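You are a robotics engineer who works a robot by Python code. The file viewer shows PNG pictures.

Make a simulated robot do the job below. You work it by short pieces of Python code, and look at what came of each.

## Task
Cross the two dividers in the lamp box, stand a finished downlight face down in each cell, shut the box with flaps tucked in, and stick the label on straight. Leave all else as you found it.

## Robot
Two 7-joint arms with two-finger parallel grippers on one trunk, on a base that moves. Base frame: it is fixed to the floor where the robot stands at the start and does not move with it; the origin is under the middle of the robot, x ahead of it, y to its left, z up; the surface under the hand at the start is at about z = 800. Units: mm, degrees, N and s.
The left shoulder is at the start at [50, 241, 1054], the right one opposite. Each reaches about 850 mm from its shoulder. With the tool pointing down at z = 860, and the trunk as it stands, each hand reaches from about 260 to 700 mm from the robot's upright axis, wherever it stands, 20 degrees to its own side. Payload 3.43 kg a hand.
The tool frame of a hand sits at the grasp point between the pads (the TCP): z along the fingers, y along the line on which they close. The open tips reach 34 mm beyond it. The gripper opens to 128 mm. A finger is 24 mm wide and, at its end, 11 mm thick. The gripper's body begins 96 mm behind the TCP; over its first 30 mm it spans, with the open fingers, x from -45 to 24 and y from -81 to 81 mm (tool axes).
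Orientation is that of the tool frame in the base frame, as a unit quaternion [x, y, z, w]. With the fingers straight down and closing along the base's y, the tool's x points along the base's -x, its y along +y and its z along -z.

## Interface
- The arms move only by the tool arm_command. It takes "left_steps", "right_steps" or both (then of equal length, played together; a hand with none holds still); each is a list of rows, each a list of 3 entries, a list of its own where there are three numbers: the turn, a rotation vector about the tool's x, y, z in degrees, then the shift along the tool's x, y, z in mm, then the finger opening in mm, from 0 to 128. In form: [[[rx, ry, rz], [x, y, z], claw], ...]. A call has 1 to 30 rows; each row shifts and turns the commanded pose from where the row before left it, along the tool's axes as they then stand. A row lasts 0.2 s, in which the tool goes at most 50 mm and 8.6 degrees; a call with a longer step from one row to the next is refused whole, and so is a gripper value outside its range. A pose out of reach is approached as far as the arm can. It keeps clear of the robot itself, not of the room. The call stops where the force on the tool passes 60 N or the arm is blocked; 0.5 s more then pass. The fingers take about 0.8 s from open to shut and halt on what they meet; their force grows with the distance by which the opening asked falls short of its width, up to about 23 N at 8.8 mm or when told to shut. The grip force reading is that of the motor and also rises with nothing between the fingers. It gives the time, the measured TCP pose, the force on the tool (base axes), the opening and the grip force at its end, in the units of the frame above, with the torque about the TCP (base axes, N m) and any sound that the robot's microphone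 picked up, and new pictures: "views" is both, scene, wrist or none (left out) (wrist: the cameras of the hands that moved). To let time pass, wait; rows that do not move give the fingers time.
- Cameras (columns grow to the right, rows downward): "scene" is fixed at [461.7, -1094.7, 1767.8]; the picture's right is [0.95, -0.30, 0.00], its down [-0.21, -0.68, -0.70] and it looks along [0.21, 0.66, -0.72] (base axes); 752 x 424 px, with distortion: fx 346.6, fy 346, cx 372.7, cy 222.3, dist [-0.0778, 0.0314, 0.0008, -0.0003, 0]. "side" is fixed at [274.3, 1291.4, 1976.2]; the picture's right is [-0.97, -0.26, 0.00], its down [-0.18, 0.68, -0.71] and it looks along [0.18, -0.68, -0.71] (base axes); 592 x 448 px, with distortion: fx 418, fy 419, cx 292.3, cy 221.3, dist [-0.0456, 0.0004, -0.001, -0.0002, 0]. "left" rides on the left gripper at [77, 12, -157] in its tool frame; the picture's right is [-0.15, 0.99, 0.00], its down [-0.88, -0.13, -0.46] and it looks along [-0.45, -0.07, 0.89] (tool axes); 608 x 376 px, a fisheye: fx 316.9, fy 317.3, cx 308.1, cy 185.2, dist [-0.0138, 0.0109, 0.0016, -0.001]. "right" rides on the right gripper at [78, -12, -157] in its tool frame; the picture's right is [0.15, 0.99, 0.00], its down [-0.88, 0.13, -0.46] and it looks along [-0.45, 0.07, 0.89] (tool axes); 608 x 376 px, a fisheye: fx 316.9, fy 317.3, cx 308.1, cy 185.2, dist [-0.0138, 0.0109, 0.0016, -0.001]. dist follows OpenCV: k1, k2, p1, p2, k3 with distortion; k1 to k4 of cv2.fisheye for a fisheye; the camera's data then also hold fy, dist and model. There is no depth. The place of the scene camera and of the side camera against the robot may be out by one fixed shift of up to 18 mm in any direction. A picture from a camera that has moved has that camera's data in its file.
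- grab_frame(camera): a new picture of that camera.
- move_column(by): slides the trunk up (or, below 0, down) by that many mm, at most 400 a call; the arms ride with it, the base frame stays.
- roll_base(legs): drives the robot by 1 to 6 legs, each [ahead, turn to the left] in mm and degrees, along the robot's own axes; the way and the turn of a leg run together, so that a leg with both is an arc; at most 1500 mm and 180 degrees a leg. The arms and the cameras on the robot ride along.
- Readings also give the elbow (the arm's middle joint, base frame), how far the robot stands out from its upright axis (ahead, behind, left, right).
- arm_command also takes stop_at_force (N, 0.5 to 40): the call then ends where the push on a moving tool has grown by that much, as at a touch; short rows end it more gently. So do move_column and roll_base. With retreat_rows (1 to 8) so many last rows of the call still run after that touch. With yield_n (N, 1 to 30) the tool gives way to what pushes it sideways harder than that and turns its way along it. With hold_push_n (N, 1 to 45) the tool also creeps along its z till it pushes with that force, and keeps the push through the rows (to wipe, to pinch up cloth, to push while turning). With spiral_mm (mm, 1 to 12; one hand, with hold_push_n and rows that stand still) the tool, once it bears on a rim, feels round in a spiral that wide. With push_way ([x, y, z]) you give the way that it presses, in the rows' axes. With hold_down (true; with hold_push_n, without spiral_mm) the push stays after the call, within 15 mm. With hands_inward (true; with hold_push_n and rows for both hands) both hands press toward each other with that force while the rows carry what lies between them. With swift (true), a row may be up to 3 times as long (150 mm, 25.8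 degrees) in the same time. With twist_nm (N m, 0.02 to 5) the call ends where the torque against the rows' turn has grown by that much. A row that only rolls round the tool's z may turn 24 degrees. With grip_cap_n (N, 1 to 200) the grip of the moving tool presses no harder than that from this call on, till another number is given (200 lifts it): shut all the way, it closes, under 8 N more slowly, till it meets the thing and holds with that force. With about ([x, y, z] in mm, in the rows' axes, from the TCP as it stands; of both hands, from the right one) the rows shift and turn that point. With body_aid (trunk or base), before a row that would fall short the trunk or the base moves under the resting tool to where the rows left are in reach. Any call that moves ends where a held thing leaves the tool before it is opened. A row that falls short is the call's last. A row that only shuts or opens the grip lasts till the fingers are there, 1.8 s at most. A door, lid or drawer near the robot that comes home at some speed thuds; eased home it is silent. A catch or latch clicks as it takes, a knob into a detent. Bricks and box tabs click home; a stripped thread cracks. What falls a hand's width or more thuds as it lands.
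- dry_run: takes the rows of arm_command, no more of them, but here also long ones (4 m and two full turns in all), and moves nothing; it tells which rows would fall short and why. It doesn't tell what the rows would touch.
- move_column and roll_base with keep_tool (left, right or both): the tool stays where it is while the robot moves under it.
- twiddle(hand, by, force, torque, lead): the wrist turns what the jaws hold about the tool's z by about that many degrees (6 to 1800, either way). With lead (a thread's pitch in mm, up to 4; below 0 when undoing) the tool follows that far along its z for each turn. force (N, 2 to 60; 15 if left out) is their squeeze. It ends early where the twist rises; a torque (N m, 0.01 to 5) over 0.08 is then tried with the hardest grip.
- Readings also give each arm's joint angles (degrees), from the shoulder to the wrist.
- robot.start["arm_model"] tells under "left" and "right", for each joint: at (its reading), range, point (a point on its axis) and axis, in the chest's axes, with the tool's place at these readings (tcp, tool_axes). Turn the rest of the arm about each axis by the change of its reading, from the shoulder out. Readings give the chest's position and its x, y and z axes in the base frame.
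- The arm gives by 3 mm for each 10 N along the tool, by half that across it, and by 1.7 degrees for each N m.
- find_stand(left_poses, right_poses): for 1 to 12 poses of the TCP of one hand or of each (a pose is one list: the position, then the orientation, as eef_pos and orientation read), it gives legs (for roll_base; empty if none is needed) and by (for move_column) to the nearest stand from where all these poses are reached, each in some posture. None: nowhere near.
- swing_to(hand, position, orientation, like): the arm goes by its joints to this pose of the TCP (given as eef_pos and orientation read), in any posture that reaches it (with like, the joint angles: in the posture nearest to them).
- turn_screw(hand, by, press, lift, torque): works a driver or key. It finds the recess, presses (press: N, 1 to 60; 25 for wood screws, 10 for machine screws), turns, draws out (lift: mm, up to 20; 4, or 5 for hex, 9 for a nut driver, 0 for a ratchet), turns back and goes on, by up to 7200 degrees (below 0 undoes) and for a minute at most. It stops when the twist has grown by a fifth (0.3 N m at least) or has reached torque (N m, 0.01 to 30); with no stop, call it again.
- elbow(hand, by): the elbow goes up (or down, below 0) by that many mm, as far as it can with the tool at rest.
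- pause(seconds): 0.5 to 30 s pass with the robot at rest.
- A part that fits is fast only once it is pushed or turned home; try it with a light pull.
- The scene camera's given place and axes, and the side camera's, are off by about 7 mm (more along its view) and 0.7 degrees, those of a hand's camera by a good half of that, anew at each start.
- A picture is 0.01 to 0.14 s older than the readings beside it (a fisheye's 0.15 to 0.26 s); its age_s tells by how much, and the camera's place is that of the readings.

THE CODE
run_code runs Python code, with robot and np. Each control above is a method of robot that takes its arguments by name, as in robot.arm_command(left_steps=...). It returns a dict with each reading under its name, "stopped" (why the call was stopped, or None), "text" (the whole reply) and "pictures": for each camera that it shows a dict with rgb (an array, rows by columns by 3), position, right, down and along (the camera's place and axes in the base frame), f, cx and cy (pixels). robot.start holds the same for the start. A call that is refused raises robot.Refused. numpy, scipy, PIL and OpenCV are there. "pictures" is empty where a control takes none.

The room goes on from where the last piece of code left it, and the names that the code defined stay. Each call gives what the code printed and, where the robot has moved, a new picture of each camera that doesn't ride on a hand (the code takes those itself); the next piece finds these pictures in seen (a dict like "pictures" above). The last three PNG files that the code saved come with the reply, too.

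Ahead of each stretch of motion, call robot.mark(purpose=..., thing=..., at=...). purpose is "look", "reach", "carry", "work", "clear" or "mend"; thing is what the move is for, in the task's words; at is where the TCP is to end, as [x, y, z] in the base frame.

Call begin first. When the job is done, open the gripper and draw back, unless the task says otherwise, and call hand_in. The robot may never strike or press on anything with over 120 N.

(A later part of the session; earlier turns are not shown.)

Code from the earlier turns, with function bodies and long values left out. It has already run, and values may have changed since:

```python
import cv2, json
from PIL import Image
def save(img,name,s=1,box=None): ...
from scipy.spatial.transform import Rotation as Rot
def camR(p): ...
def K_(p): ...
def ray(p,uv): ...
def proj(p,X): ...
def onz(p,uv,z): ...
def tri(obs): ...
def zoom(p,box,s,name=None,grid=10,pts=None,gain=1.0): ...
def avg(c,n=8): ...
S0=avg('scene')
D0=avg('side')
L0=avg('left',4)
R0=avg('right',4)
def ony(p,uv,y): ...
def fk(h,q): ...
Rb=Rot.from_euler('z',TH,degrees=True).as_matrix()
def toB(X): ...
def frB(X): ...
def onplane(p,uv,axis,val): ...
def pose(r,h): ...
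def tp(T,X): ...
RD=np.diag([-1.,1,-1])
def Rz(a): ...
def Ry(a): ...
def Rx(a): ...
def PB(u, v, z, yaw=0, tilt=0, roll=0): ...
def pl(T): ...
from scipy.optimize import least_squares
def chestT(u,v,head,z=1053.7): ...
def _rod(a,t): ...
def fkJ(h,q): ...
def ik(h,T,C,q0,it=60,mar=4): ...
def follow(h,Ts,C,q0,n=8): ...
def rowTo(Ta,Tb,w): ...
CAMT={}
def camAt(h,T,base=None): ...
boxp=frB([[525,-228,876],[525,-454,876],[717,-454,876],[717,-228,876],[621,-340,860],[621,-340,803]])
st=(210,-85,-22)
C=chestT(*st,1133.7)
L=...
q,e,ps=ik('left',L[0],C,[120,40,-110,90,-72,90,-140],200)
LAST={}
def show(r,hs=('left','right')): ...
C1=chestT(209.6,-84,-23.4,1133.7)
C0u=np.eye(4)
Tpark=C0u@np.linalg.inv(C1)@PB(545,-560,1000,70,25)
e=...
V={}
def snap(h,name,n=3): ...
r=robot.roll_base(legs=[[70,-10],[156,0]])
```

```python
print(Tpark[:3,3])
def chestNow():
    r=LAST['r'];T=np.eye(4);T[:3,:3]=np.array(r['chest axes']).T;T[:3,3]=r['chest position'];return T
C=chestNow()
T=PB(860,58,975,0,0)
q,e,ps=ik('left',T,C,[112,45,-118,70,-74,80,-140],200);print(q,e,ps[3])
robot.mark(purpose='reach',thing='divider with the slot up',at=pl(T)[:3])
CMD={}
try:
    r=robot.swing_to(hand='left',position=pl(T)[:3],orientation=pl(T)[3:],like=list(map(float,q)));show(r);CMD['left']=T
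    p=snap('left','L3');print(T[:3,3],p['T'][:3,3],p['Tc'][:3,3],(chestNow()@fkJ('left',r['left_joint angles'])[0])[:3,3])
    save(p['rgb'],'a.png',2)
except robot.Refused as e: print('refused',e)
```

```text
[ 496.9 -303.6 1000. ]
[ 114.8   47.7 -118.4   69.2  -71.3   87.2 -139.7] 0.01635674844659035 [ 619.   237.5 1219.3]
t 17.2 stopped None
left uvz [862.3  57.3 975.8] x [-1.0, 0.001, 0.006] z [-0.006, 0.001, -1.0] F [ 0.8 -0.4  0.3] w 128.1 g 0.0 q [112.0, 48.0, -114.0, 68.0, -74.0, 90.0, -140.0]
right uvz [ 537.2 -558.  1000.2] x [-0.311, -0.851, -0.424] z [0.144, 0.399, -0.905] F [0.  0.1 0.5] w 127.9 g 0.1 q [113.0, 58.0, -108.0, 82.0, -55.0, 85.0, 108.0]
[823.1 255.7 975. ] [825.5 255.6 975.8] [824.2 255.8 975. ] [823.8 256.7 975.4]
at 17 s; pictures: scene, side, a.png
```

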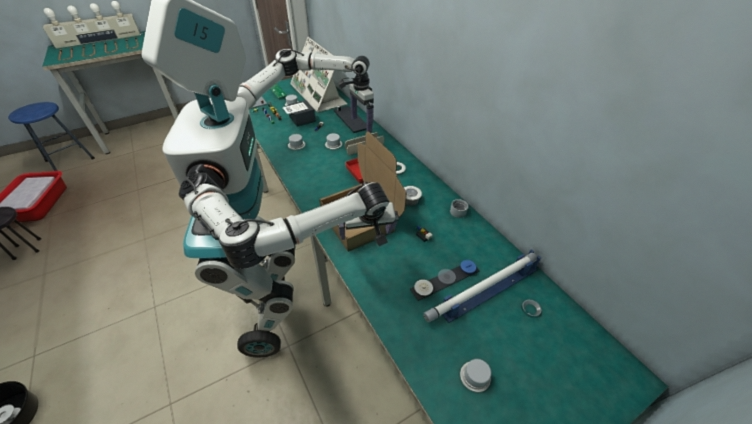

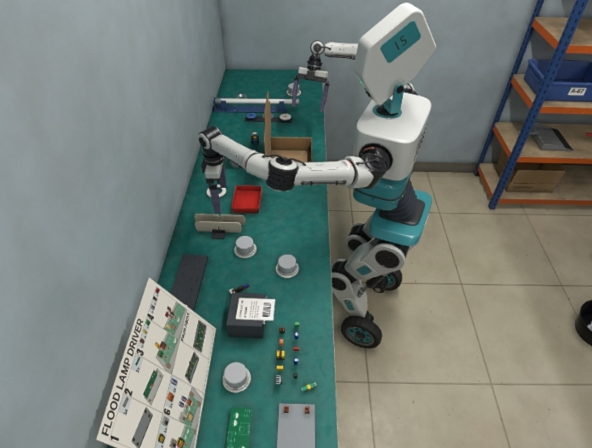

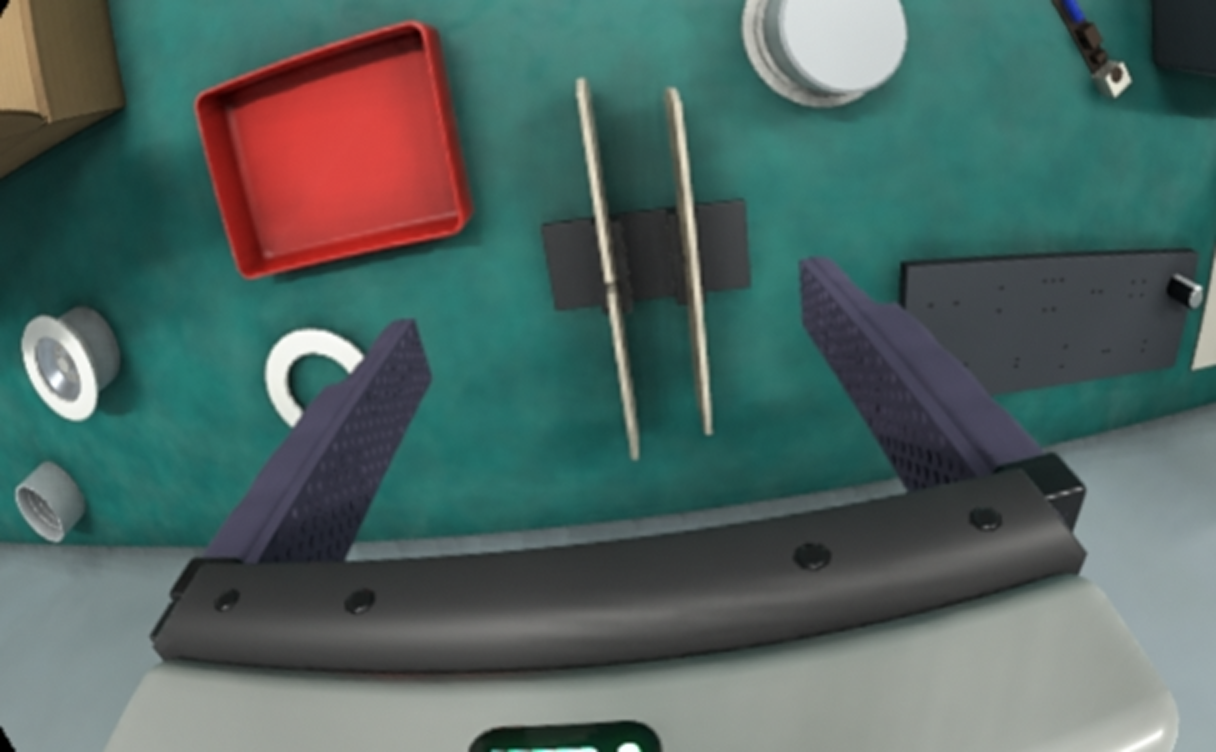

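```python
zoom(V['L3'],(260,25,390,240),6,'a.png',gain=1.3)
zoom(V['L2'],(215,170,425,285),6,'b.png',gain=1.3)
zoom(V['L2'],(40,145,200,290),8,'c.png',gain=1.3)
```

```text
at 17 s; pictures: a.png, b.png, c.png
```

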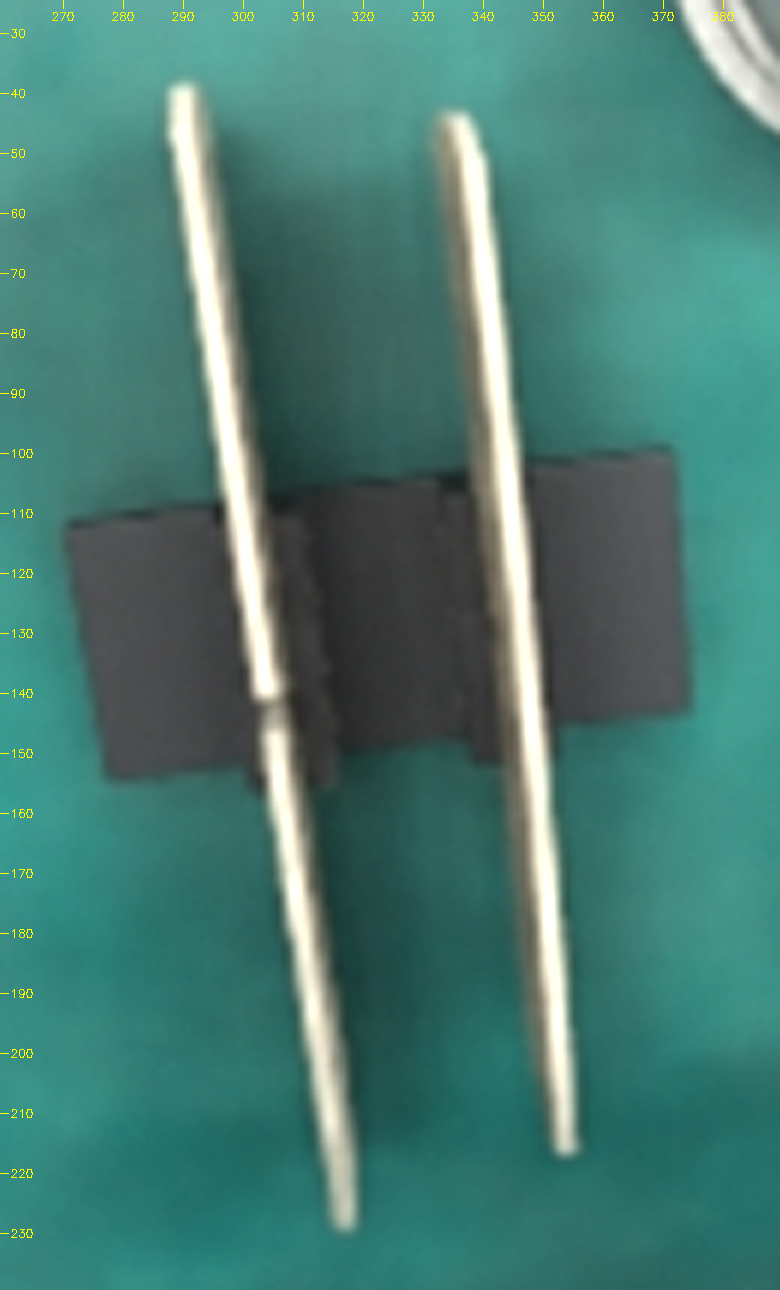

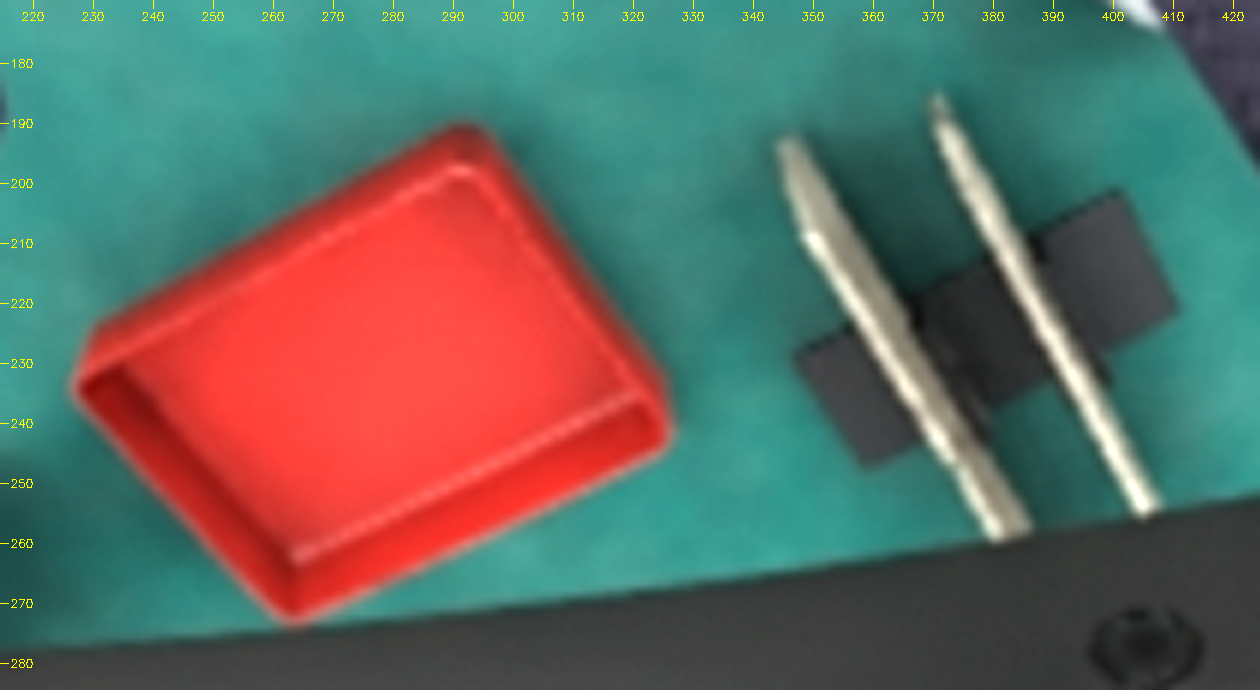

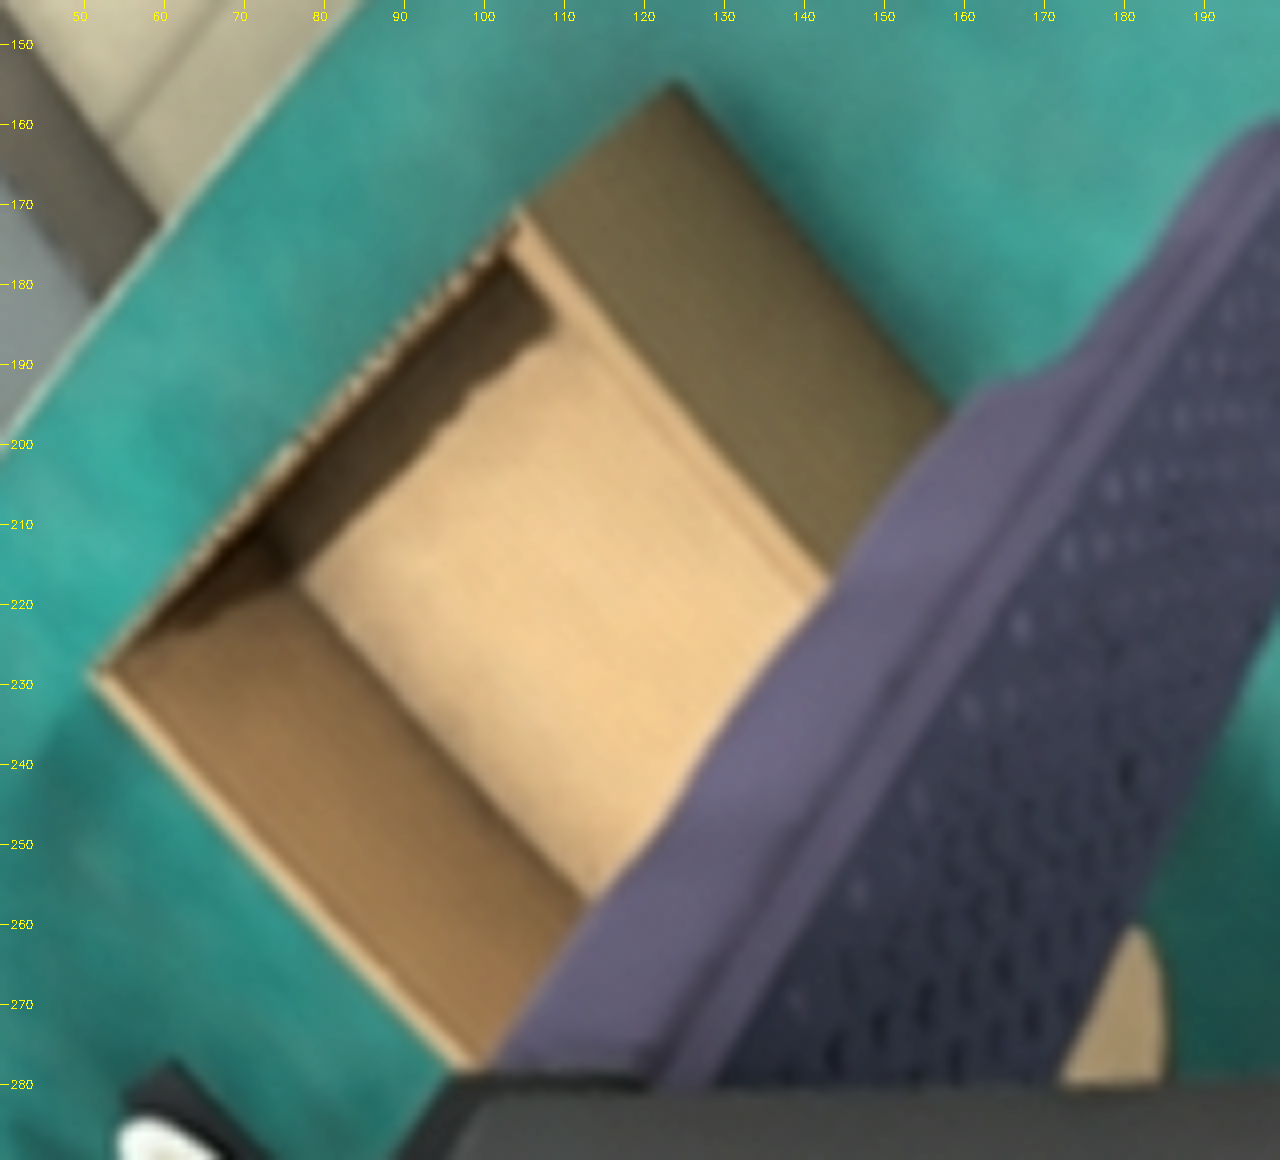

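```python
zoom(V['R2'],(190,95,385,290),6,'a.png',gain=1.4)
zoom(V['R1'],(20,0,260,205),5,'b.png',gain=1.4)
zoom(V['L3'],(0,0,250,220),5,'c.png',gain=1.3)
```

```text
at 17 s; pictures: a.png, b.png, c.png
```

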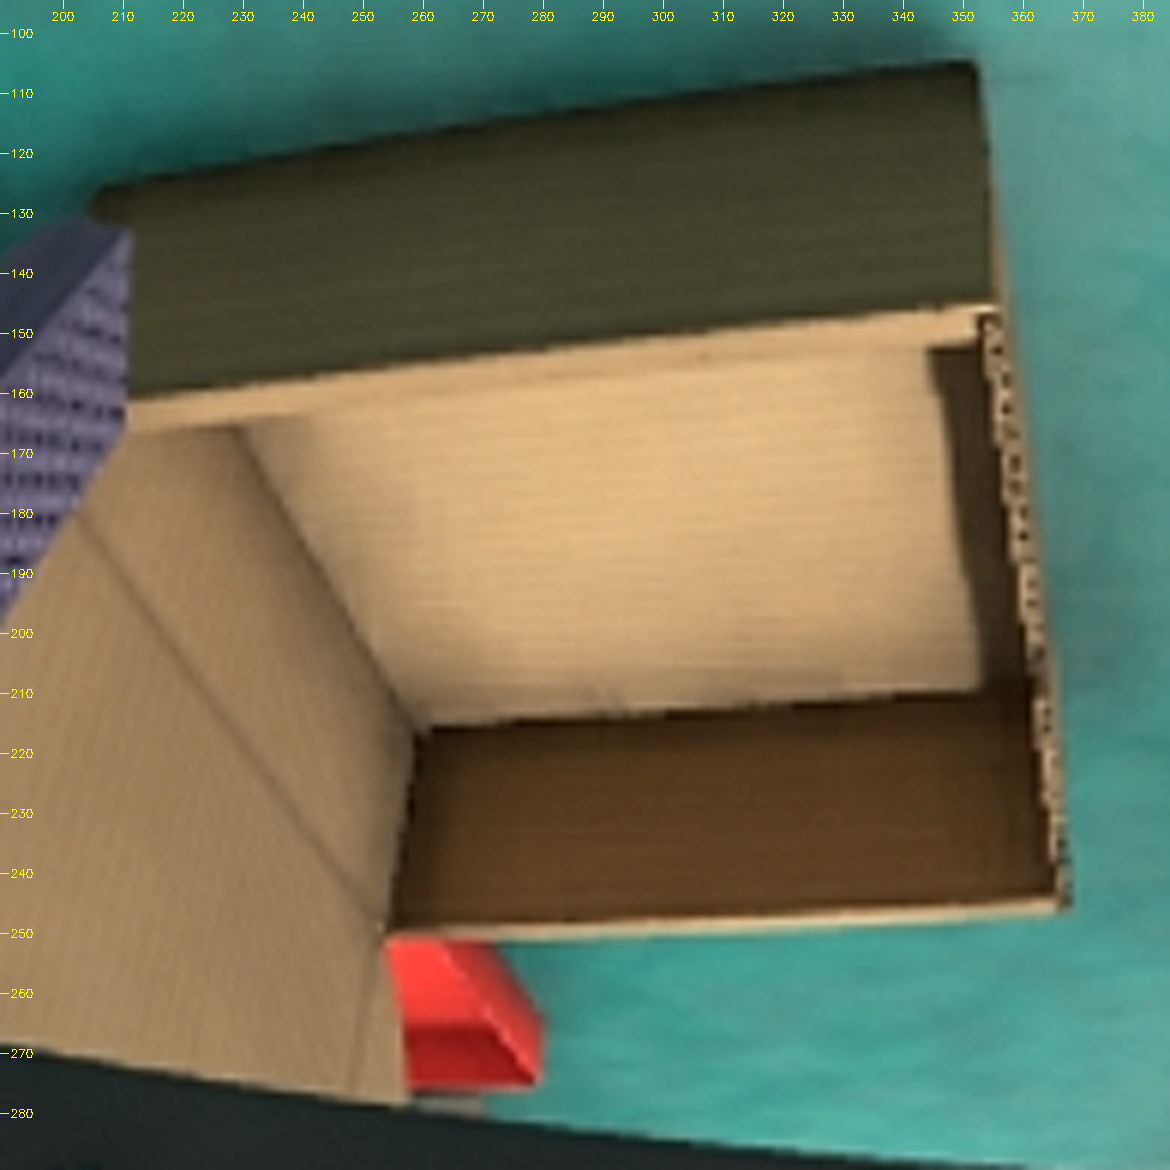

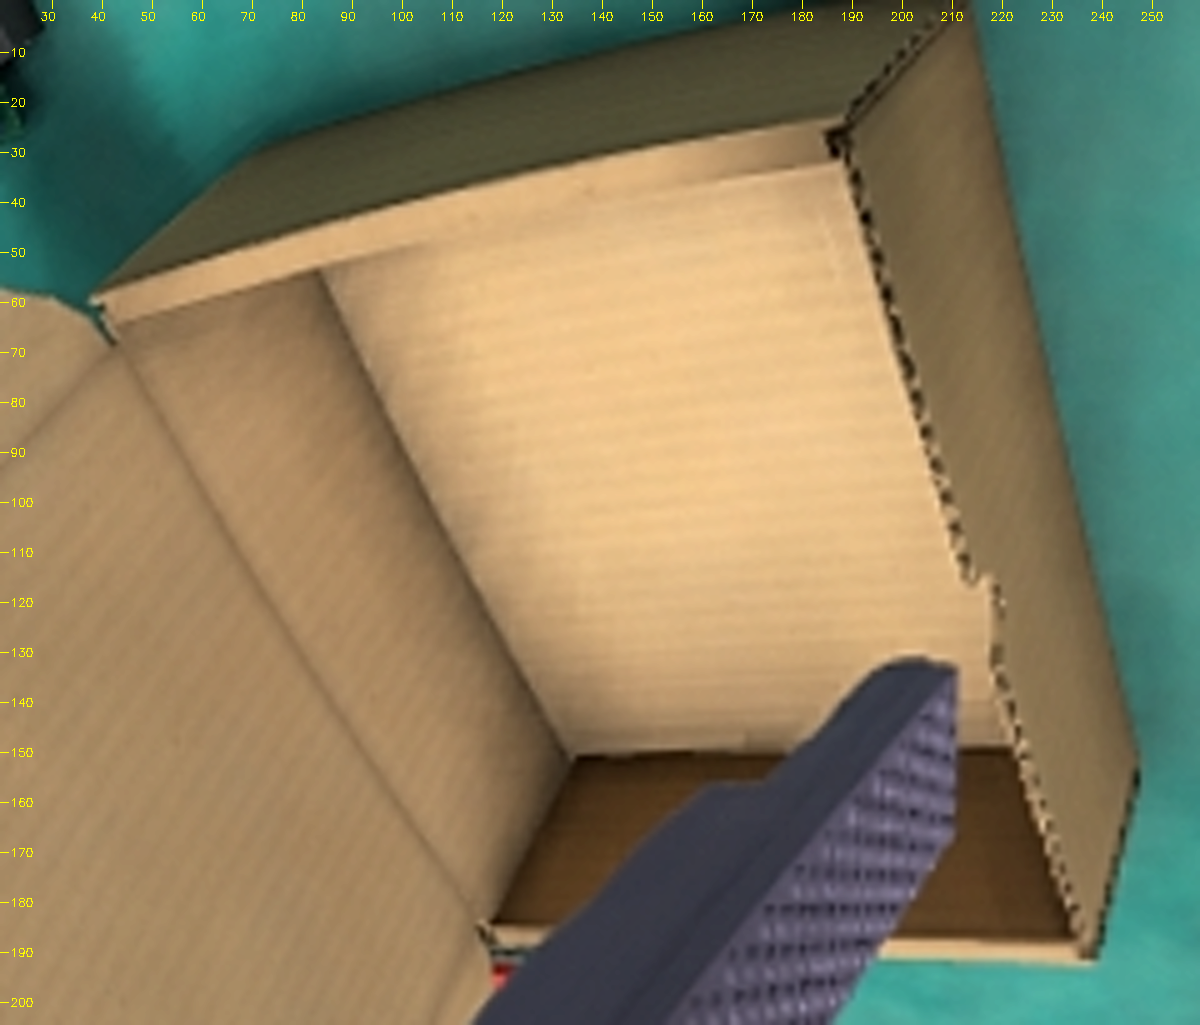

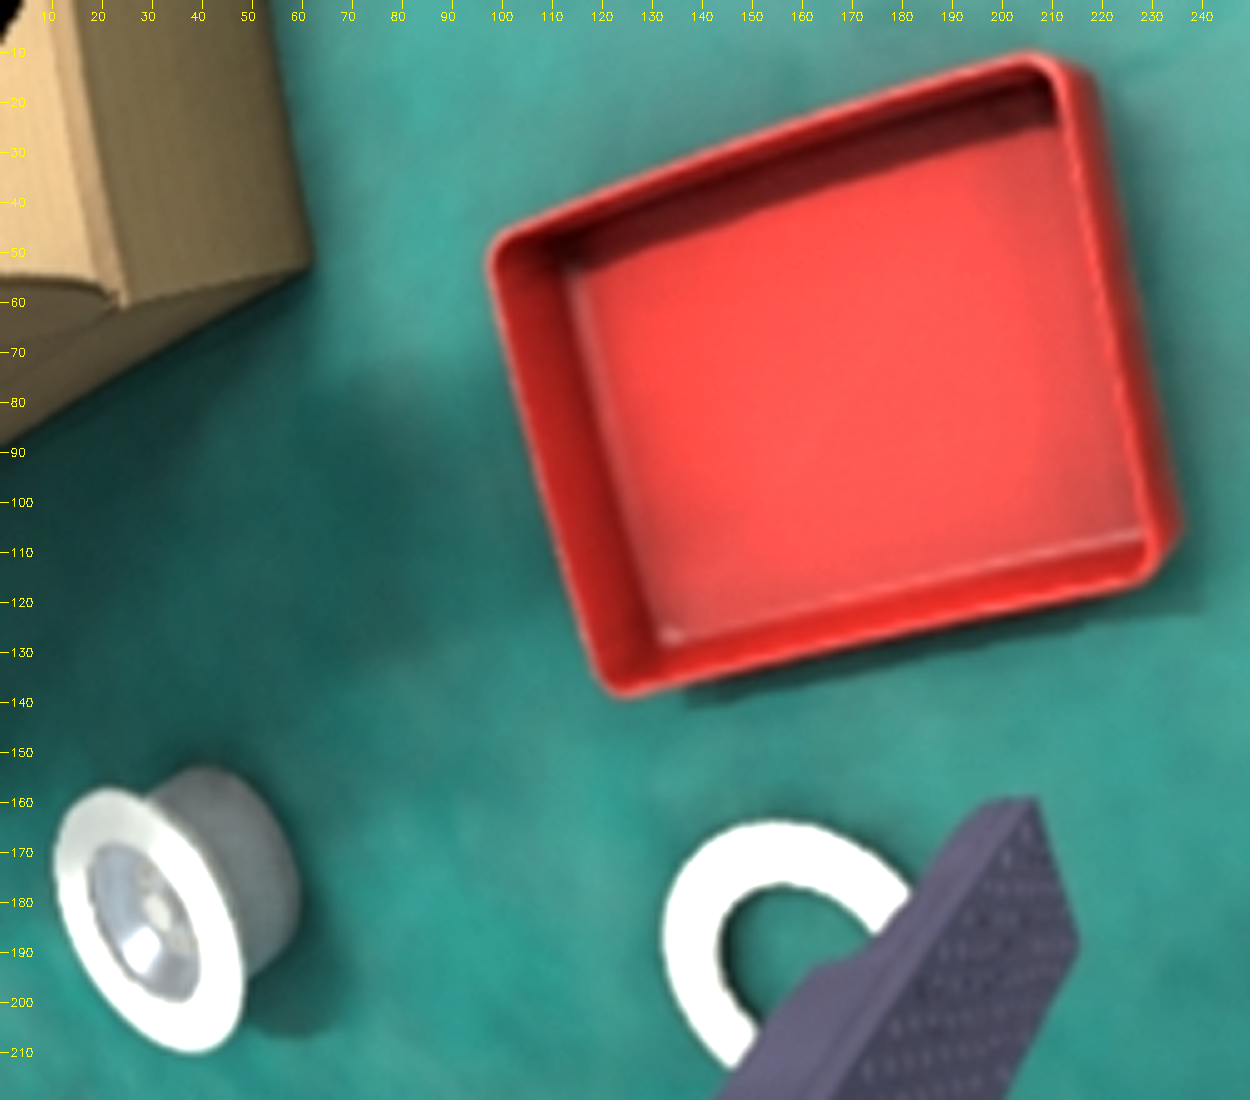

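```python
for n,p,h in(('L0',L0,'left'),('R0',R0,'right')):
    M=np.eye(4);M[:3,:3]=camR(p).T;M[:3,3]=p['position'];p['Tc']=M@np.linalg.inv(CAMT[h]);p['hand']=h;V[n]=p
S0['hand']='scene';D0['hand']='side';V['S0']=S0;V['D0']=D0
STAND={n:0 for n in V};STAND.update(L2=1,R2=1,L3=1)
OBS=[('L3','rk1',270.4,111.6),('L3','rk2',372.1,99.1),('L3','rk3',375.1,143.2),('L3','rk4',277.1,154.6),
('L2','rk1',346.7,228.7),('L2','rk2',400.9,200.7),('L2','rk3',411.4,221.2),('L2','rk4',359.2,248.2),
('L2','FLb',123.9,154.3),('L2','FLt',104.6,169.9),('L2','FRt',50.3,229.3),('L2','FRi',77.3,217.1),
('R2','FRb',352.2,104.7),('R2','FRt',356.2,145.4),('R2','FLt',368.2,246.1),('R2','BRb',206.2,125.7),('R2','BLi',259.1,216.6),
('R1','FRt',188.6,23.2),('R1','BRt',37.2,59.2),('R1','BRb',70.6,30),('R1','FLt',239,192),('R1','FLb',247.8,152.6),('R1','BLi',134.2,151),
('L3','BLt',24,61.2),('L3','BLb',62.4,52.8),
('R0','FLb',202.4,201.9),('R0','FLt',184.6,236.2),('R0','FRt',38.4,238.2),('R0','FRb',67.4,210.6),
('S0','FLt',319.3,199),('S0','FRt',347.5,238.3),('S0','BRt',395.2,217.6),('S0','FRb',348,250.6),('S0','BRb',394.5,230.3),('S0','BLi',364.6,197.8),
('D0','FLt',311.5,167.3),('D0','FRt',311.4,136.6),('D0','BLt',266.4,166.6),('D0','FLb',311.2,179.5),('D0','BLb',266.6,178.9),
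('D0','rk2',223.8,238.6),('D0','rk3',211,238.2),
]
TOBS=[('left',(12,-64,34),206.7,158.8),('left',(-12,-64,34),216,189.5),('left',(12,64,34),398.7,129.5),('left',(-12,64,34),401,162.5),
('right',(12,-64,34),211,133),('right',(-12,-64,34),210.5,165.5),('right',(12,64,34),410,160),('right',(-12,64,34),400.7,190.3)]
def circfit(p,c0,r0_,z=None,it=3,span=3):
    # subpixel outline of a horizontal circle: returns edge pixels
    g=cv2.GaussianBlur(p['rgb'].astype(np.float32),(0,0),0.6)
    from scipy.ndimage import map_coordinates as mc
    a=np.linspace(0,2*np.pi,72,endpoint=False);c=np.array(c0,float);r=r0_
    for k in range(it):
        X=c+np.c_[r*np.cos(a),r*np.sin(a),0*a];uv=proj(p,X);n=proj(p,c+(X-c)*1.02)-uv
        t=np.roll(uv,-1,0)-np.roll(uv,1,0);m=np.c_[t[:,1],-t[:,0]];m*=np.sign((m*n).sum(1))[:,None];m/=np.linalg.norm(m,axis=1)[:,None]
        s=np.arange(-span,span+.01,.25);Q=uv[:,None]+s[None,:,None]*m[:,None]
        I=mc(g[:,:,0],[Q[...,1],Q[...,0]],order=1);d=-(I[:,2:]-I[:,:-2]);j=d.argmax(1);E=Q[np.arange(72),j+1];ok=d.max(1)>4
        Pp=onz(p,E[ok],c[2])[:,:2]
        f=least_squares(lambda x:np.linalg.norm(Pp-x[:2],axis=1)-x[2],np.r_[c[:2],r],loss='cauchy',f_scale=.6);c[:2]=f.x[:2];r=f.x[2]
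    return c,r,np.median(np.abs(f.fun))
for n,uv in(('L2',(417,30)),('R0',(569,238)),('D0',(286.9,260.8)),('S0',(295.6,137.8))):
    c,r_,e=circfit(V[n],onz(V[n],[uv],848)[0],29,span=2.5);u=proj(V[n],c)[0];print(n,toB(c),r_,e,u);OBS.append((n,'lampB',*u))
for n,uv in(('L3',(421,15)),('D0',(244.2,241.8)),('S0',(332.7,136.6))):
    c,r_,e=circfit(V[n],onz(V[n],[uv],848)[0],29,span=2.5);u=proj(V[n],c)[0];print(n,toB(c),r_,e,u);OBS.append((n,'lampA',*u))
for n,uv in(('L0',(593,220)),('D0',(235.5,372.5)),('S0',(291,98))):
    c,r_,e=circfit(V[n],onz(V[n],[uv],848)[0],29,span=2.5);u=proj(V[n],c)[0];print(n,toB(c),r_,e,u);OBS.append((n,'lampC',*u))
Image.fromarray(np.vstack([zoom(V['L1'],(100,245,510,315),3,gain=2.5,grid=20),zoom(V['R0'],(100,260,530,330),3,gain=2.5,grid=20)[:,:1230]])).save('a.png')
```

```text
L2 [602.7 259.  848. ] 30.678566464153068 0.34122498322939876 [417.9  29.3]
R0 [604.6 263.9 848. ] 31.905681572421496 0.39637503661431417 [569.2 238.9]
D0 [612.7 258.6 848. ] 31.420112412126077 0.9111198609066449 [286.7 260.9]
S0 [623.  293.2 848. ] 32.643201300517994 1.319952647072304 [294.9 137.1]
L3 [771.5 174.  848. ] 31.03168165055826 0.22219950894458762 [422.   13.2]
D0 [771.6 173.7 848. ] 31.589000401293056 0.8353439812322243 [244.1 241.8]
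S0 [783.4 200.  848. ] 32.2879304543155 1.3614139771776639 [332.6 136.7]
L0 [719.2 662.6 848. ] 31.292018598733108 0.8856797970176284 [595.6 222.7]
D0 [743.5 668.7 848. ] 31.500307583992296 0.6597984125698844 [234.9 372. ]
S0 [765.3 718.1 848. ] 33.82779406644718 0.10967324447387483 [290.9  96.9]
at 17 s; pictures: a.png
```

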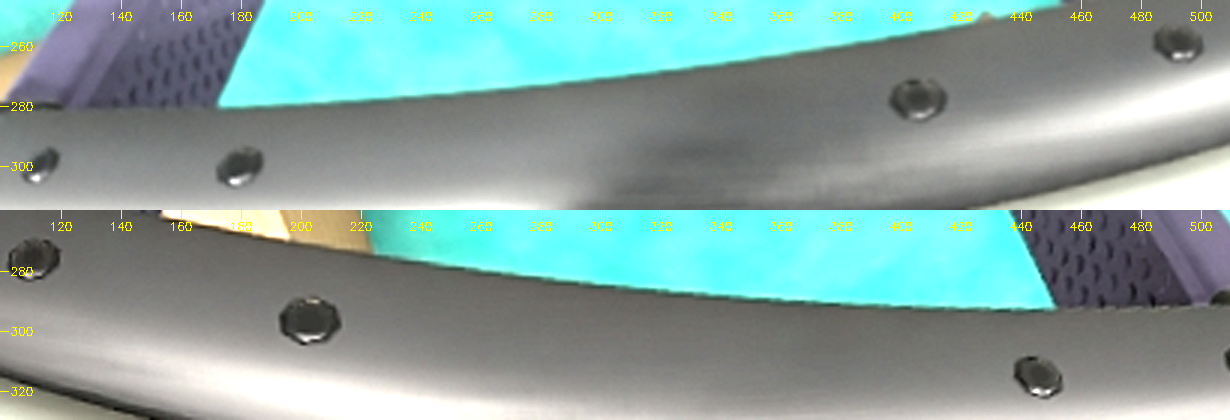

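```python
SCR=[('left',-1,1,113.5,299.8),('left',-1,0,179.7,300),('left',1,0,405.8,277.7),('left',1,1,492.4,259),
     ('right',-1,1,110.8,275.6),('right',-1,0,202.9,296.4),('right',1,0,445.5,314.8),('right',1,1,514.7,310.8)]
def X6(x):
    T=np.eye(4);T[:3,:3]=Rot.from_rotvec(np.radians(x[3:])).as_matrix();T[:3,3]=x[:3];return T
def withM(p,M):
    q=dict(p);q['position']=M[:3,3];q['right'],q['down'],q['along']=M[:3,0],M[:3,1],M[:3,2];return q
def boxpts(b):
    u,v,yaw,D,W,z0,H,tf,ts=b;o={}
    for a,su in(('F',-1),('B',1)):
        for c,sv in(('L',1),('R',-1)):
            for e,X in(('b',[su*D/2,sv*W/2,0]),('t',[su*D/2,sv*W/2,H]),('i',[su*(D/2-tf),sv*(W/2-ts),tf])):
                o[a+c+e]=frB(Rz(yaw)@np.array(X)+[u,v,z0])
    return o
def BA(verbose=True):
    global CAL,BOX,FREE,DR
    names=sorted({o[1] for o in OBS}-set(boxpts(np.ones(9))));views=sorted({o[0] for o in OBS if V[o[0]]['hand'] in CAMT})
    stands=sorted({STAND.get(n,CURSTAND) for n in views}-{1})
    cams=['left','right','scene','side']
    P0=[tri([(V[o[0]],o[2:]) for o in OBS if o[1]==n])[0] for n in names]
    x0=np.r_[np.zeros(24),[615,-345,0,193,227,800,68,3,7],[20,-100,33,20,-100,65],np.zeros(6*len(views)),np.zeros(3*len(stands)),np.ravel(P0)]
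    def unpack(x):
        c={k:x[6*i:6*i+6] for i,k in enumerate(cams)};b=x[24:33];s=x[33:39].reshape(2,3);k=39
        dv={n:x[k+6*i:k+6*i+6] for i,n in enumerate(views)};k+=6*len(views)
        ds={n:x[k+3*i:k+3*i+3] for i,n in enumerate(stands)};k+=3*len(stands)
        return c,b,s,dv,ds,dict(zip(names,x[k:].reshape(-1,3)))
    def res(x,det=False):
        c,b,s,dv,ds,F=unpack(x);F={**F,**boxpts(b)};out=[];dd=[]
        cp={}
        for n in {o[0] for o in OBS}:
            p=V[n];h=p['hand']
            if h in CAMT:
                M=p['Tc']@X6(dv[n])@CAMT[h]@X6(c[h]);st=STAND.get(n,CURSTAND)
                if st in ds: M=X6([ds[st][0],ds[st][1],0,0,0,ds[st][2]])@M
            else:
                M=np.eye(4);M[:3,:3]=camR(p).T;M[:3,3]=p['position'];M=M@X6(c[h])
            cp[n]=withM(p,M)
        for n,k,u,v in OBS:
            e=proj(cp[n],F[k])[0]-[u,v];out+=list(e/(.6 if V[n]['hand'] in CAMT else .4));dd.append((n,k,e.round(1)))
        ct={h:withM(V['L0'],CAMT[h]@X6(c[h])) for h in CAMT}
        for h,X,u,v in TOBS:
            e=proj(ct[h],X)[0]-[u,v];out+=list(e/1.0);dd.append((h,X,e.round(1)))
        for h,sg,i,u,v in SCR:
            e=proj(ct[h],[s[i][0],sg*s[i][2],s[i][1]])[0]-[u,v];out+=list(e/.7);dd.append((h,'scr',e.round(1)))
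        for h in cams: out+=list(c[h]/(np.r_[[2.5]*3,[.35]*3] if h in CAMT else np.r_[[12]*3,[.6]*3]))
        for n in views: out+=list(dv[n]/np.r_[[.5]*3,[.1]*3])
        for n in stands: out+=list(ds[n]/[2,2,.2])
        out+=[(b[7]-3)/.5,(b[8]-7)/1.5]
        return dd if det else np.array(out)
    f=least_squares(res,x0,loss='soft_l1',f_scale=2,x_scale='jac',max_nfev=40)
    CAL,BOX,s,dv,DR,FREE=unpack(f.x)
    sd=np.sqrt(np.diag(np.linalg.inv(f.jac.T@f.jac)))
    print('cost',f.cost,len(f.fun));[print(k,v.round(2).tolist()) for k,v in CAL.items()];print('sd',sd[:12].round(2).tolist());print('box',BOX,sd[24:33]);print('stand',DR,s)
    if verbose:
        for k,v in FREE.items():print(k,toB(v))
        print([d for d in res(f.x,True) if np.abs(d[2]).max()>1.0])
CURSTAND=1
def cal(p):
    if isinstance(p,str):p=V[p]
    h=p['hand']
    if h in CAMT: return withM(p,p['Tc']@CAMT[h]@X6(CAL[h]))
    M=np.eye(4);M[:3,:3]=camR(p).T;M[:3,3]=p['position'];return withM(p,M@X6(CAL[h]))
BA()
```

```text
cost 86.51588112158794 201
left [1.51, -0.82, -1.26, 0.05, 0.17, 0.86]
right [-1.43, -2.18, 5.81, -0.05, 0.11, 0.23]
scene [-6.5, -1.73, 2.89, -0.62, 0.17, -0.46]
side [3.46, -2.5, -17.97, -0.55, 0.03, 0.35]
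sd [0.49, 0.57, 0.82, 0.16, 0.12, 0.1, 0.49, 0.55, 0.79, 0.15, 0.11, 0.1]
box [ 616.1 -341.2   -0.2  196.6  228.2  799.2   69.5    3.5    8.6] [0.8 0.9 0.1 0.7 0.7 1.1 0.6 0.5 1.2]
stand {0: array([-0.6,  1. ,  0. ])} [[  23.  -104.5   29. ]
 [  22.9 -104.4   53. ]]
lampA [769.8 182.1 839.2]
lampB [608.7 268.3 840. ]
lampC [744.4 681.2 838.8]
rk1 [855.2  20.4 795.8]
rk2 [857.4 131.  798.1]
rk3 [908.3 129.8 798.3]
rk4 [904.4  19.  800.2]
[('L2', 'rk2', array([1.4, 0. ])), ('L2', 'FLt', array([-0.4,  1.4])), ('L2', 'FRi', array([-7. , -5.4])), ('R2', 'BRb', array([-1.1,  0.4])), ('R1', 'BLi', array([-1.1,  0.7])), ('S0', 'BLi', array([ 0.3, -1.6])), ('left', (-12, -64, 34), array([1.1, 0.6])), ('right', (12, -64, 34), array([ 1.5, -0.8])), ('right', (-12, -64, 34), array([1.1, 1.4])), ('right', (-12, 64, 34), array([0. , 1.1]))]
at 17 s; pictures: none, as the robot has not moved
```

```python
OBS=[o for o in OBS if not(o[0]=='L2' and o[1]=='FRi')]
BA()
p3=cal('L3');p2=cal('L2');d0=cal('D0');s0=cal('S0')
from scipy.ndimage import map_coordinates as mc
def ridge(p,a,b,n=15,span=6):
    a=np.array(a,float);b=np.array(b,float);t=(b-a)/np.linalg.norm(b-a);m=np.array([t[1],-t[0]]);out=[];ws=[]
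    g=p['rgb'][:,:,0].astype(float);s=np.arange(-span,span+.01,.1)
    for k in np.linspace(0,1,n):
        Q=a+(b-a)*k+s[:,None]*m;I=mc(g,[Q[:,1],Q[:,0]],order=1);th=(I.max()+np.percentile(I,30))/2;w=np.clip(I-th,0,None)
        out.append((Q*w[:,None]).sum(0)/w.sum());ws.append((I>th).sum()*.1)
    return np.array(out),np.array(ws)
for nm,a3,b3,a2,b2 in(('div1',(291,55),(315.5,212),(351,211),(380,257)),('div2',(339,58),(353,205),(374,195),(404,252))):
    e3,w3=ridge(p3,a3,b3);e2,w2=ridge(p2,a2,b2)
    for z in(850,855,860):
        A=toB(onz(p3,e3,z));B=toB(onz(p2,e2,z));fa=np.polyfit(A[:,0]-880,A[:,1],1);fb=np.polyfit(B[:,0]-880,B[:,1],1)
        print(nm,z,'L3 v %.1f ang %.2f'%(fa[1],np.degrees(fa[0])),'L2 v %.1f ang %.2f'%(fb[1],np.degrees(fb[0])))
    print(w3)
print('slot',toB(tri([(p3,(304.6,143.7)),(d0,(219.5,214))])[0]),toB(onz(p3,[(304.3,141),(305,146.5)],855)))
print('ends1',toB(onz(p3,[(290,38.5),(317,229.3)],848)),'ends2',toB(onz(p3,[(335.5,43.3),(353.8,217)],848)))
print(onplane(d0,[(194.3,216),(244.8,219),(219.5,213.6)],1,56),onplane(d0,[(194.7,225),(241,227),(218,221.5),(230,232),(218,226.5)],1,94))
```

```text
cost 50.50636217664833 199
left [1.27, -0.93, -1.26, 0.01, 0.23, 0.83]
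right [-1.26, -2.22, 5.76, -0.05, 0.08, 0.26]
scene [-6.2, -1.16, 2.45, -0.6, 0.16, -0.43]
side [4.03, -2.95, -17.67, -0.56, 0.0, 0.37]
sd [0.49, 0.57, 0.81, 0.16, 0.12, 0.1, 0.49, 0.55, 0.78, 0.15, 0.11, 0.1]
box [ 616.2 -341.3   -0.3  196.6  228.3  799.1   69.5    3.     8.2] [0.8 0.9 0.1 0.7 0.6 1.1 0.6 0.5 1.1]
stand {0: array([-0.5,  1.3, -0. ])} [[  23.6 -104.9   28.7]
 [  23.3 -104.7   52.6]]
lampA [769.9 182.1 839.5]
lampB [608.8 268.2 840.2]
lampC [744.4 681.3 839.6]
rk1 [855.2  20.8 796.9]
rk2 [857.4 131.1 798.6]
rk3 [908.2 130.  798.9]
rk4 [904.2  19.4 801.6]
[('L2', 'rk2', array([1.2, 0. ])), ('R2', 'BRb', array([-1.1,  0.4])), ('R1', 'BLi', array([-1.1,  0.7])), ('R0', 'FRt', array([ 1.1, -0.5])), ('S0', 'BLi', array([ 0.4, -1.6])), ('right', (12, -64, 34), array([ 1.4, -0.6])), ('right', (-12, -64, 34), array([1. , 1.5])), ('right', (-12, 64, 34), array([-0. ,  1.1]))]
div1 850 L3 v 55.0 ang -1.21 L2 v 53.7 ang -0.98
div1 855 L3 v 55.3 ang -1.21 L2 v 54.6 ang -0.98
div1 860 L3 v 55.5 ang -1.21 L2 v 55.4 ang -0.98
[4.2 4.4 4.3 4.  4.2 4.3 4.2 3.8 4.  4.1 4.3 4.4 4.3 4.3 4.4]
div2 850 L3 v 95.7 ang -1.27 L2 v 93.8 ang -1.67
div2 855 L3 v 95.3 ang -1.27 L2 v 94.2 ang -1.67
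div2 860 L3 v 94.8 ang -1.27 L2 v 94.5 ang -1.67
[4.  4.  3.8 4.  4.  3.8 4.2 4.  3.7 4.  3.7 3.7 3.9 3.5 3.8]
slot [878.3  55.4 856.7] [[877.1  55.3 855. ]
 [882.5  55.1 855. ]]
ends1 [[782.7  57.9 848. ]
 [981.3  52.4 848. ]] ends2 [[793.   96.5 848. ]
 [972.1  93.7 848. ]]
[[978.2  56.  844.1]
 [781.   56.  831.5]
 [877.1  56.  859.1]] [[971.3  94.  833. ]
 [792.3  94.  825.8]
 [877.9  94.  854.3]
 [838.2  94.  796.5]
 [881.5  94.  826.6]]
at 17 s; pictures: none, as the robot has not moved
```

```python
def interpT(A,B,s):
    X=np.eye(4);X[:3,:3]=A[:3,:3]@Rot.from_rotvec(s*Rot.from_matrix(A[:3,:3].T@B[:3,:3]).as_rotvec()).as_matrix();X[:3,3]=A[:3,3]*(1-s)+B[:3,3]*s;return X
def angT(A,B): return np.degrees(Rot.from_matrix(A[:3,:3].T@B[:3,:3]).magnitude())
WID={'left':128.,'right':128.}
def plan(h,wps,n=None,blend=0.8,T0=None,w0=None):
    # wps: (T, width, mm per row[, deg per row]); returns poses and widths, one a row
    Ts=[CMD[h] if T0 is None else T0];ws=[WID[h] if w0 is None else w0];c=[0]
    for w in wps:
        T=w[0];v=w[2] if len(w)>2 else 38;a=w[3] if len(w)>3 else 7
        d=max(np.linalg.norm(T[:3,3]-Ts[-1][:3,3])/v,angT(Ts[-1],T)/a,0.05)
        Ts.append(T);ws.append(ws[-1] if w[1] is None else w[1]);c.append(c[-1]+d)
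    c=np.array(c);tot=c[-1]
    def at(s):
        s=min(max(s,0),tot);i=min(np.searchsorted(c,s,side='right')-1,len(c)-2);return interpT(Ts[i],Ts[i+1],(s-c[i])/(c[i+1]-c[i]))
    ext=tot+2*blend
    N=n or int(np.ceil(ext));out=[]
    for k in range(1,N+1):
        s=-blend+ext*k/N;S=[at(s+o) for o in np.linspace(-blend,blend,7)]
        X=np.eye(4);X[:3,3]=np.mean([A[:3,3] for A in S],0);X[:3,:3]=Rot.from_matrix([A[:3,:3] for A in S]).mean().as_matrix()
        out.append((X,float(np.interp(s+blend,c,ws))))
    out[-1]=(Ts[-1],ws[-1]);return out
def mkrows(T0,path):
    rows=[];T=T0
    for X,w in path: rows.append(rowTo(T,X,w));T=X
    return rows
def meas(h):
    p=robot.grab_frame(camera=h)['pictures'][h];M=np.eye(4);M[:3,:3]=camR(p).T;M[:3,3]=p['position'];return M@np.linalg.inv(CAMT[h])
def desc(T):
    R=Rb.T@T[:3,:3];return 'uvz %s x %s z %s'%(toB(T[:3,3]),R[:,0].round(3).tolist(),R[:,2].round(3).tolist())
def run(paths,dry=True,quiet=False,**kw):
    N=max(len(p) for p in paths.values())
    paths={h:list(p)+[p[-1]]*(N-len(p)) for h,p in paths.items()}
    for i in range(0,N,30):
        a={h+'_steps':mkrows(CMD[h],p[i:i+30]) for h,p in paths.items()}
        if dry:
            d=robot.dry_run(**a)
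            if 'every row is in reach' not in d['text']: print('DRY:',d['text']);return None
        r=robot.arm_command(**a,**kw);LAST['r']=r
        for h,p in paths.items():
            CMD[h],WID[h]=p[min(i+30,N)-1]
        if r['stopped']:
            for h in paths: CMD[h]=meas(h)
            break
    if not quiet:
        show(r,tuple(paths))
        for h in paths: print('  cmd',desc(CMD[h]),'\n  cam',desc(meas(h)))
        ex=[l for l in r['text'].split('\n') if not l.startswith(('t:','left_','right_','trunk','robot x','stands','chest'))]
        if ex:print(ex)
    return r
def go(h,wps,hold=0,blend=.8,**kw):
    p=plan(h,wps,blend=blend);return run({h:p+[p[-1]]*hold},**kw)
def grip(h,w,n=1,**kw): return run({h:[(CMD[h],w)]*n},dry=False,**kw)
CMD['right']=meas('right')
robot.mark(purpose='reach',thing='divider with the slot up',at=pl(PB(880,55.2,865))[:3])
r=go('left',[(PB(880,55.2,915,-1.2),26,20),(PB(880,55.2,865,-1.2),26,16)])
p=snap('left','L4');save(p['rgb'],'a.png',2)
```

```text
t 19.2 stopped None
left uvz [879.7  56.  865.7] x [-1.0, 0.017, 0.0] z [-0.0, -0.002, -1.0] F [ 0.1 -0.6  0.2] w 26.7 g 0.2 q [100.0, 45.0, -116.0, 63.0, -74.0, 77.0, -143.0]
  cmd uvz [880.   55.2 865. ] x [-1.0, 0.021, 0.0] z [0.0, 0.0, -1.0] 
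  cam uvz [880.5  56.  864.8] x [-1.0, 0.018, 0.001] z [-0.001, -0.0, -1.0]
["left joints allow a turn about the tool's z of: [30.0, -320.0]", 'stops so far: 1']
at 19 s; pictures: scene, side, a.png
```

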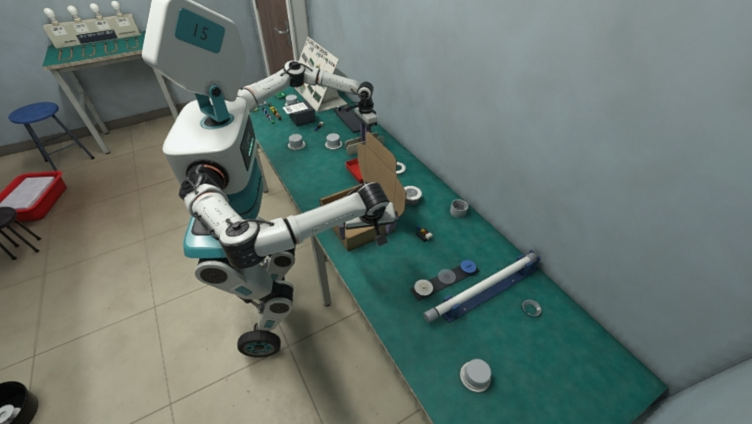

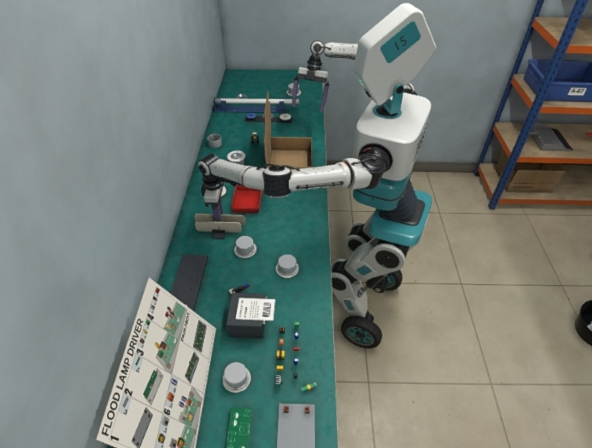

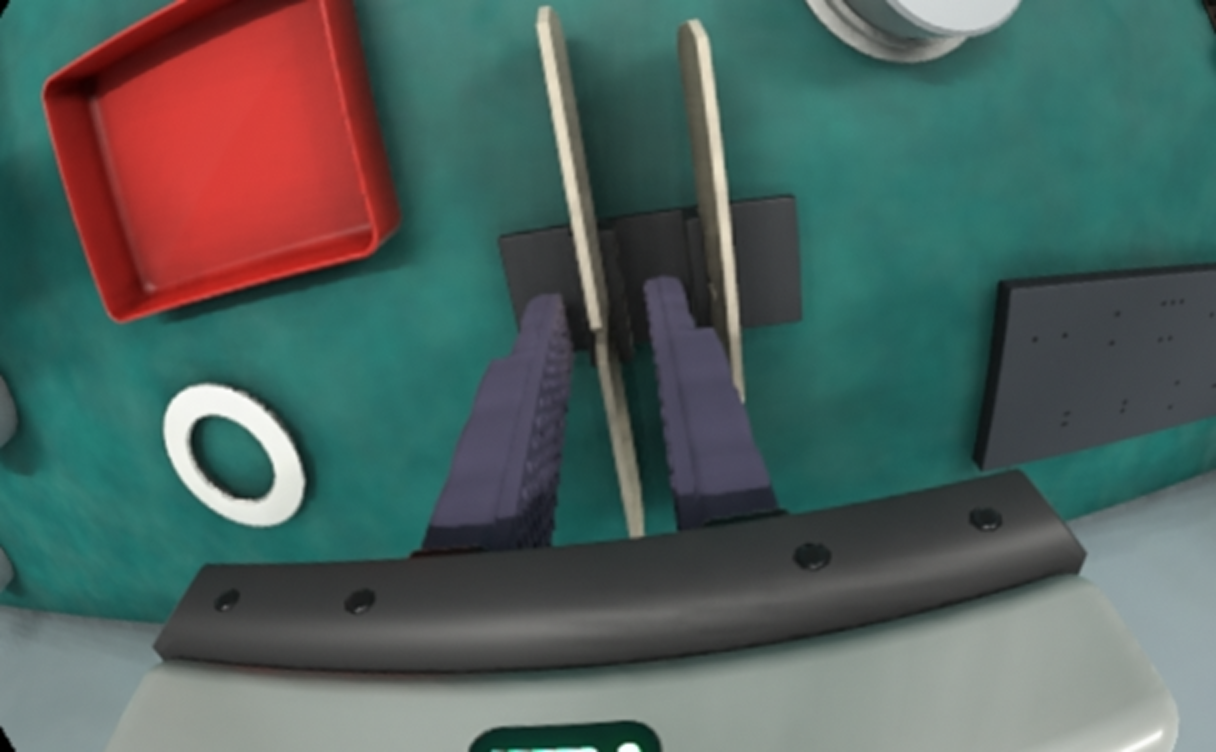

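```python
p4=cal('L4')
X=frB([[880+d,55.2-0.021*d+s*1.7,857] for d in(-80,-40,-6,0,6,40) for s in(-1,1)])
tips=tp(p4['Tc'],[(x,s*y,z) for s in(-1,1) for x,y,z in[(12,13.3,34),(-12,13.3,34),(12,24.3,34),(12,13.3,0),(12,30,0)]])
zoom(p4,(230,90,410,280),7,'a.png',pts=np.vstack([proj(p4,X),proj(p4,tips)]),gain=1.3)
zoom(p4,(255,0,415,130),8,'b.png',gain=1.3)
```

```text
at 19 s; pictures: a.png, b.png
```

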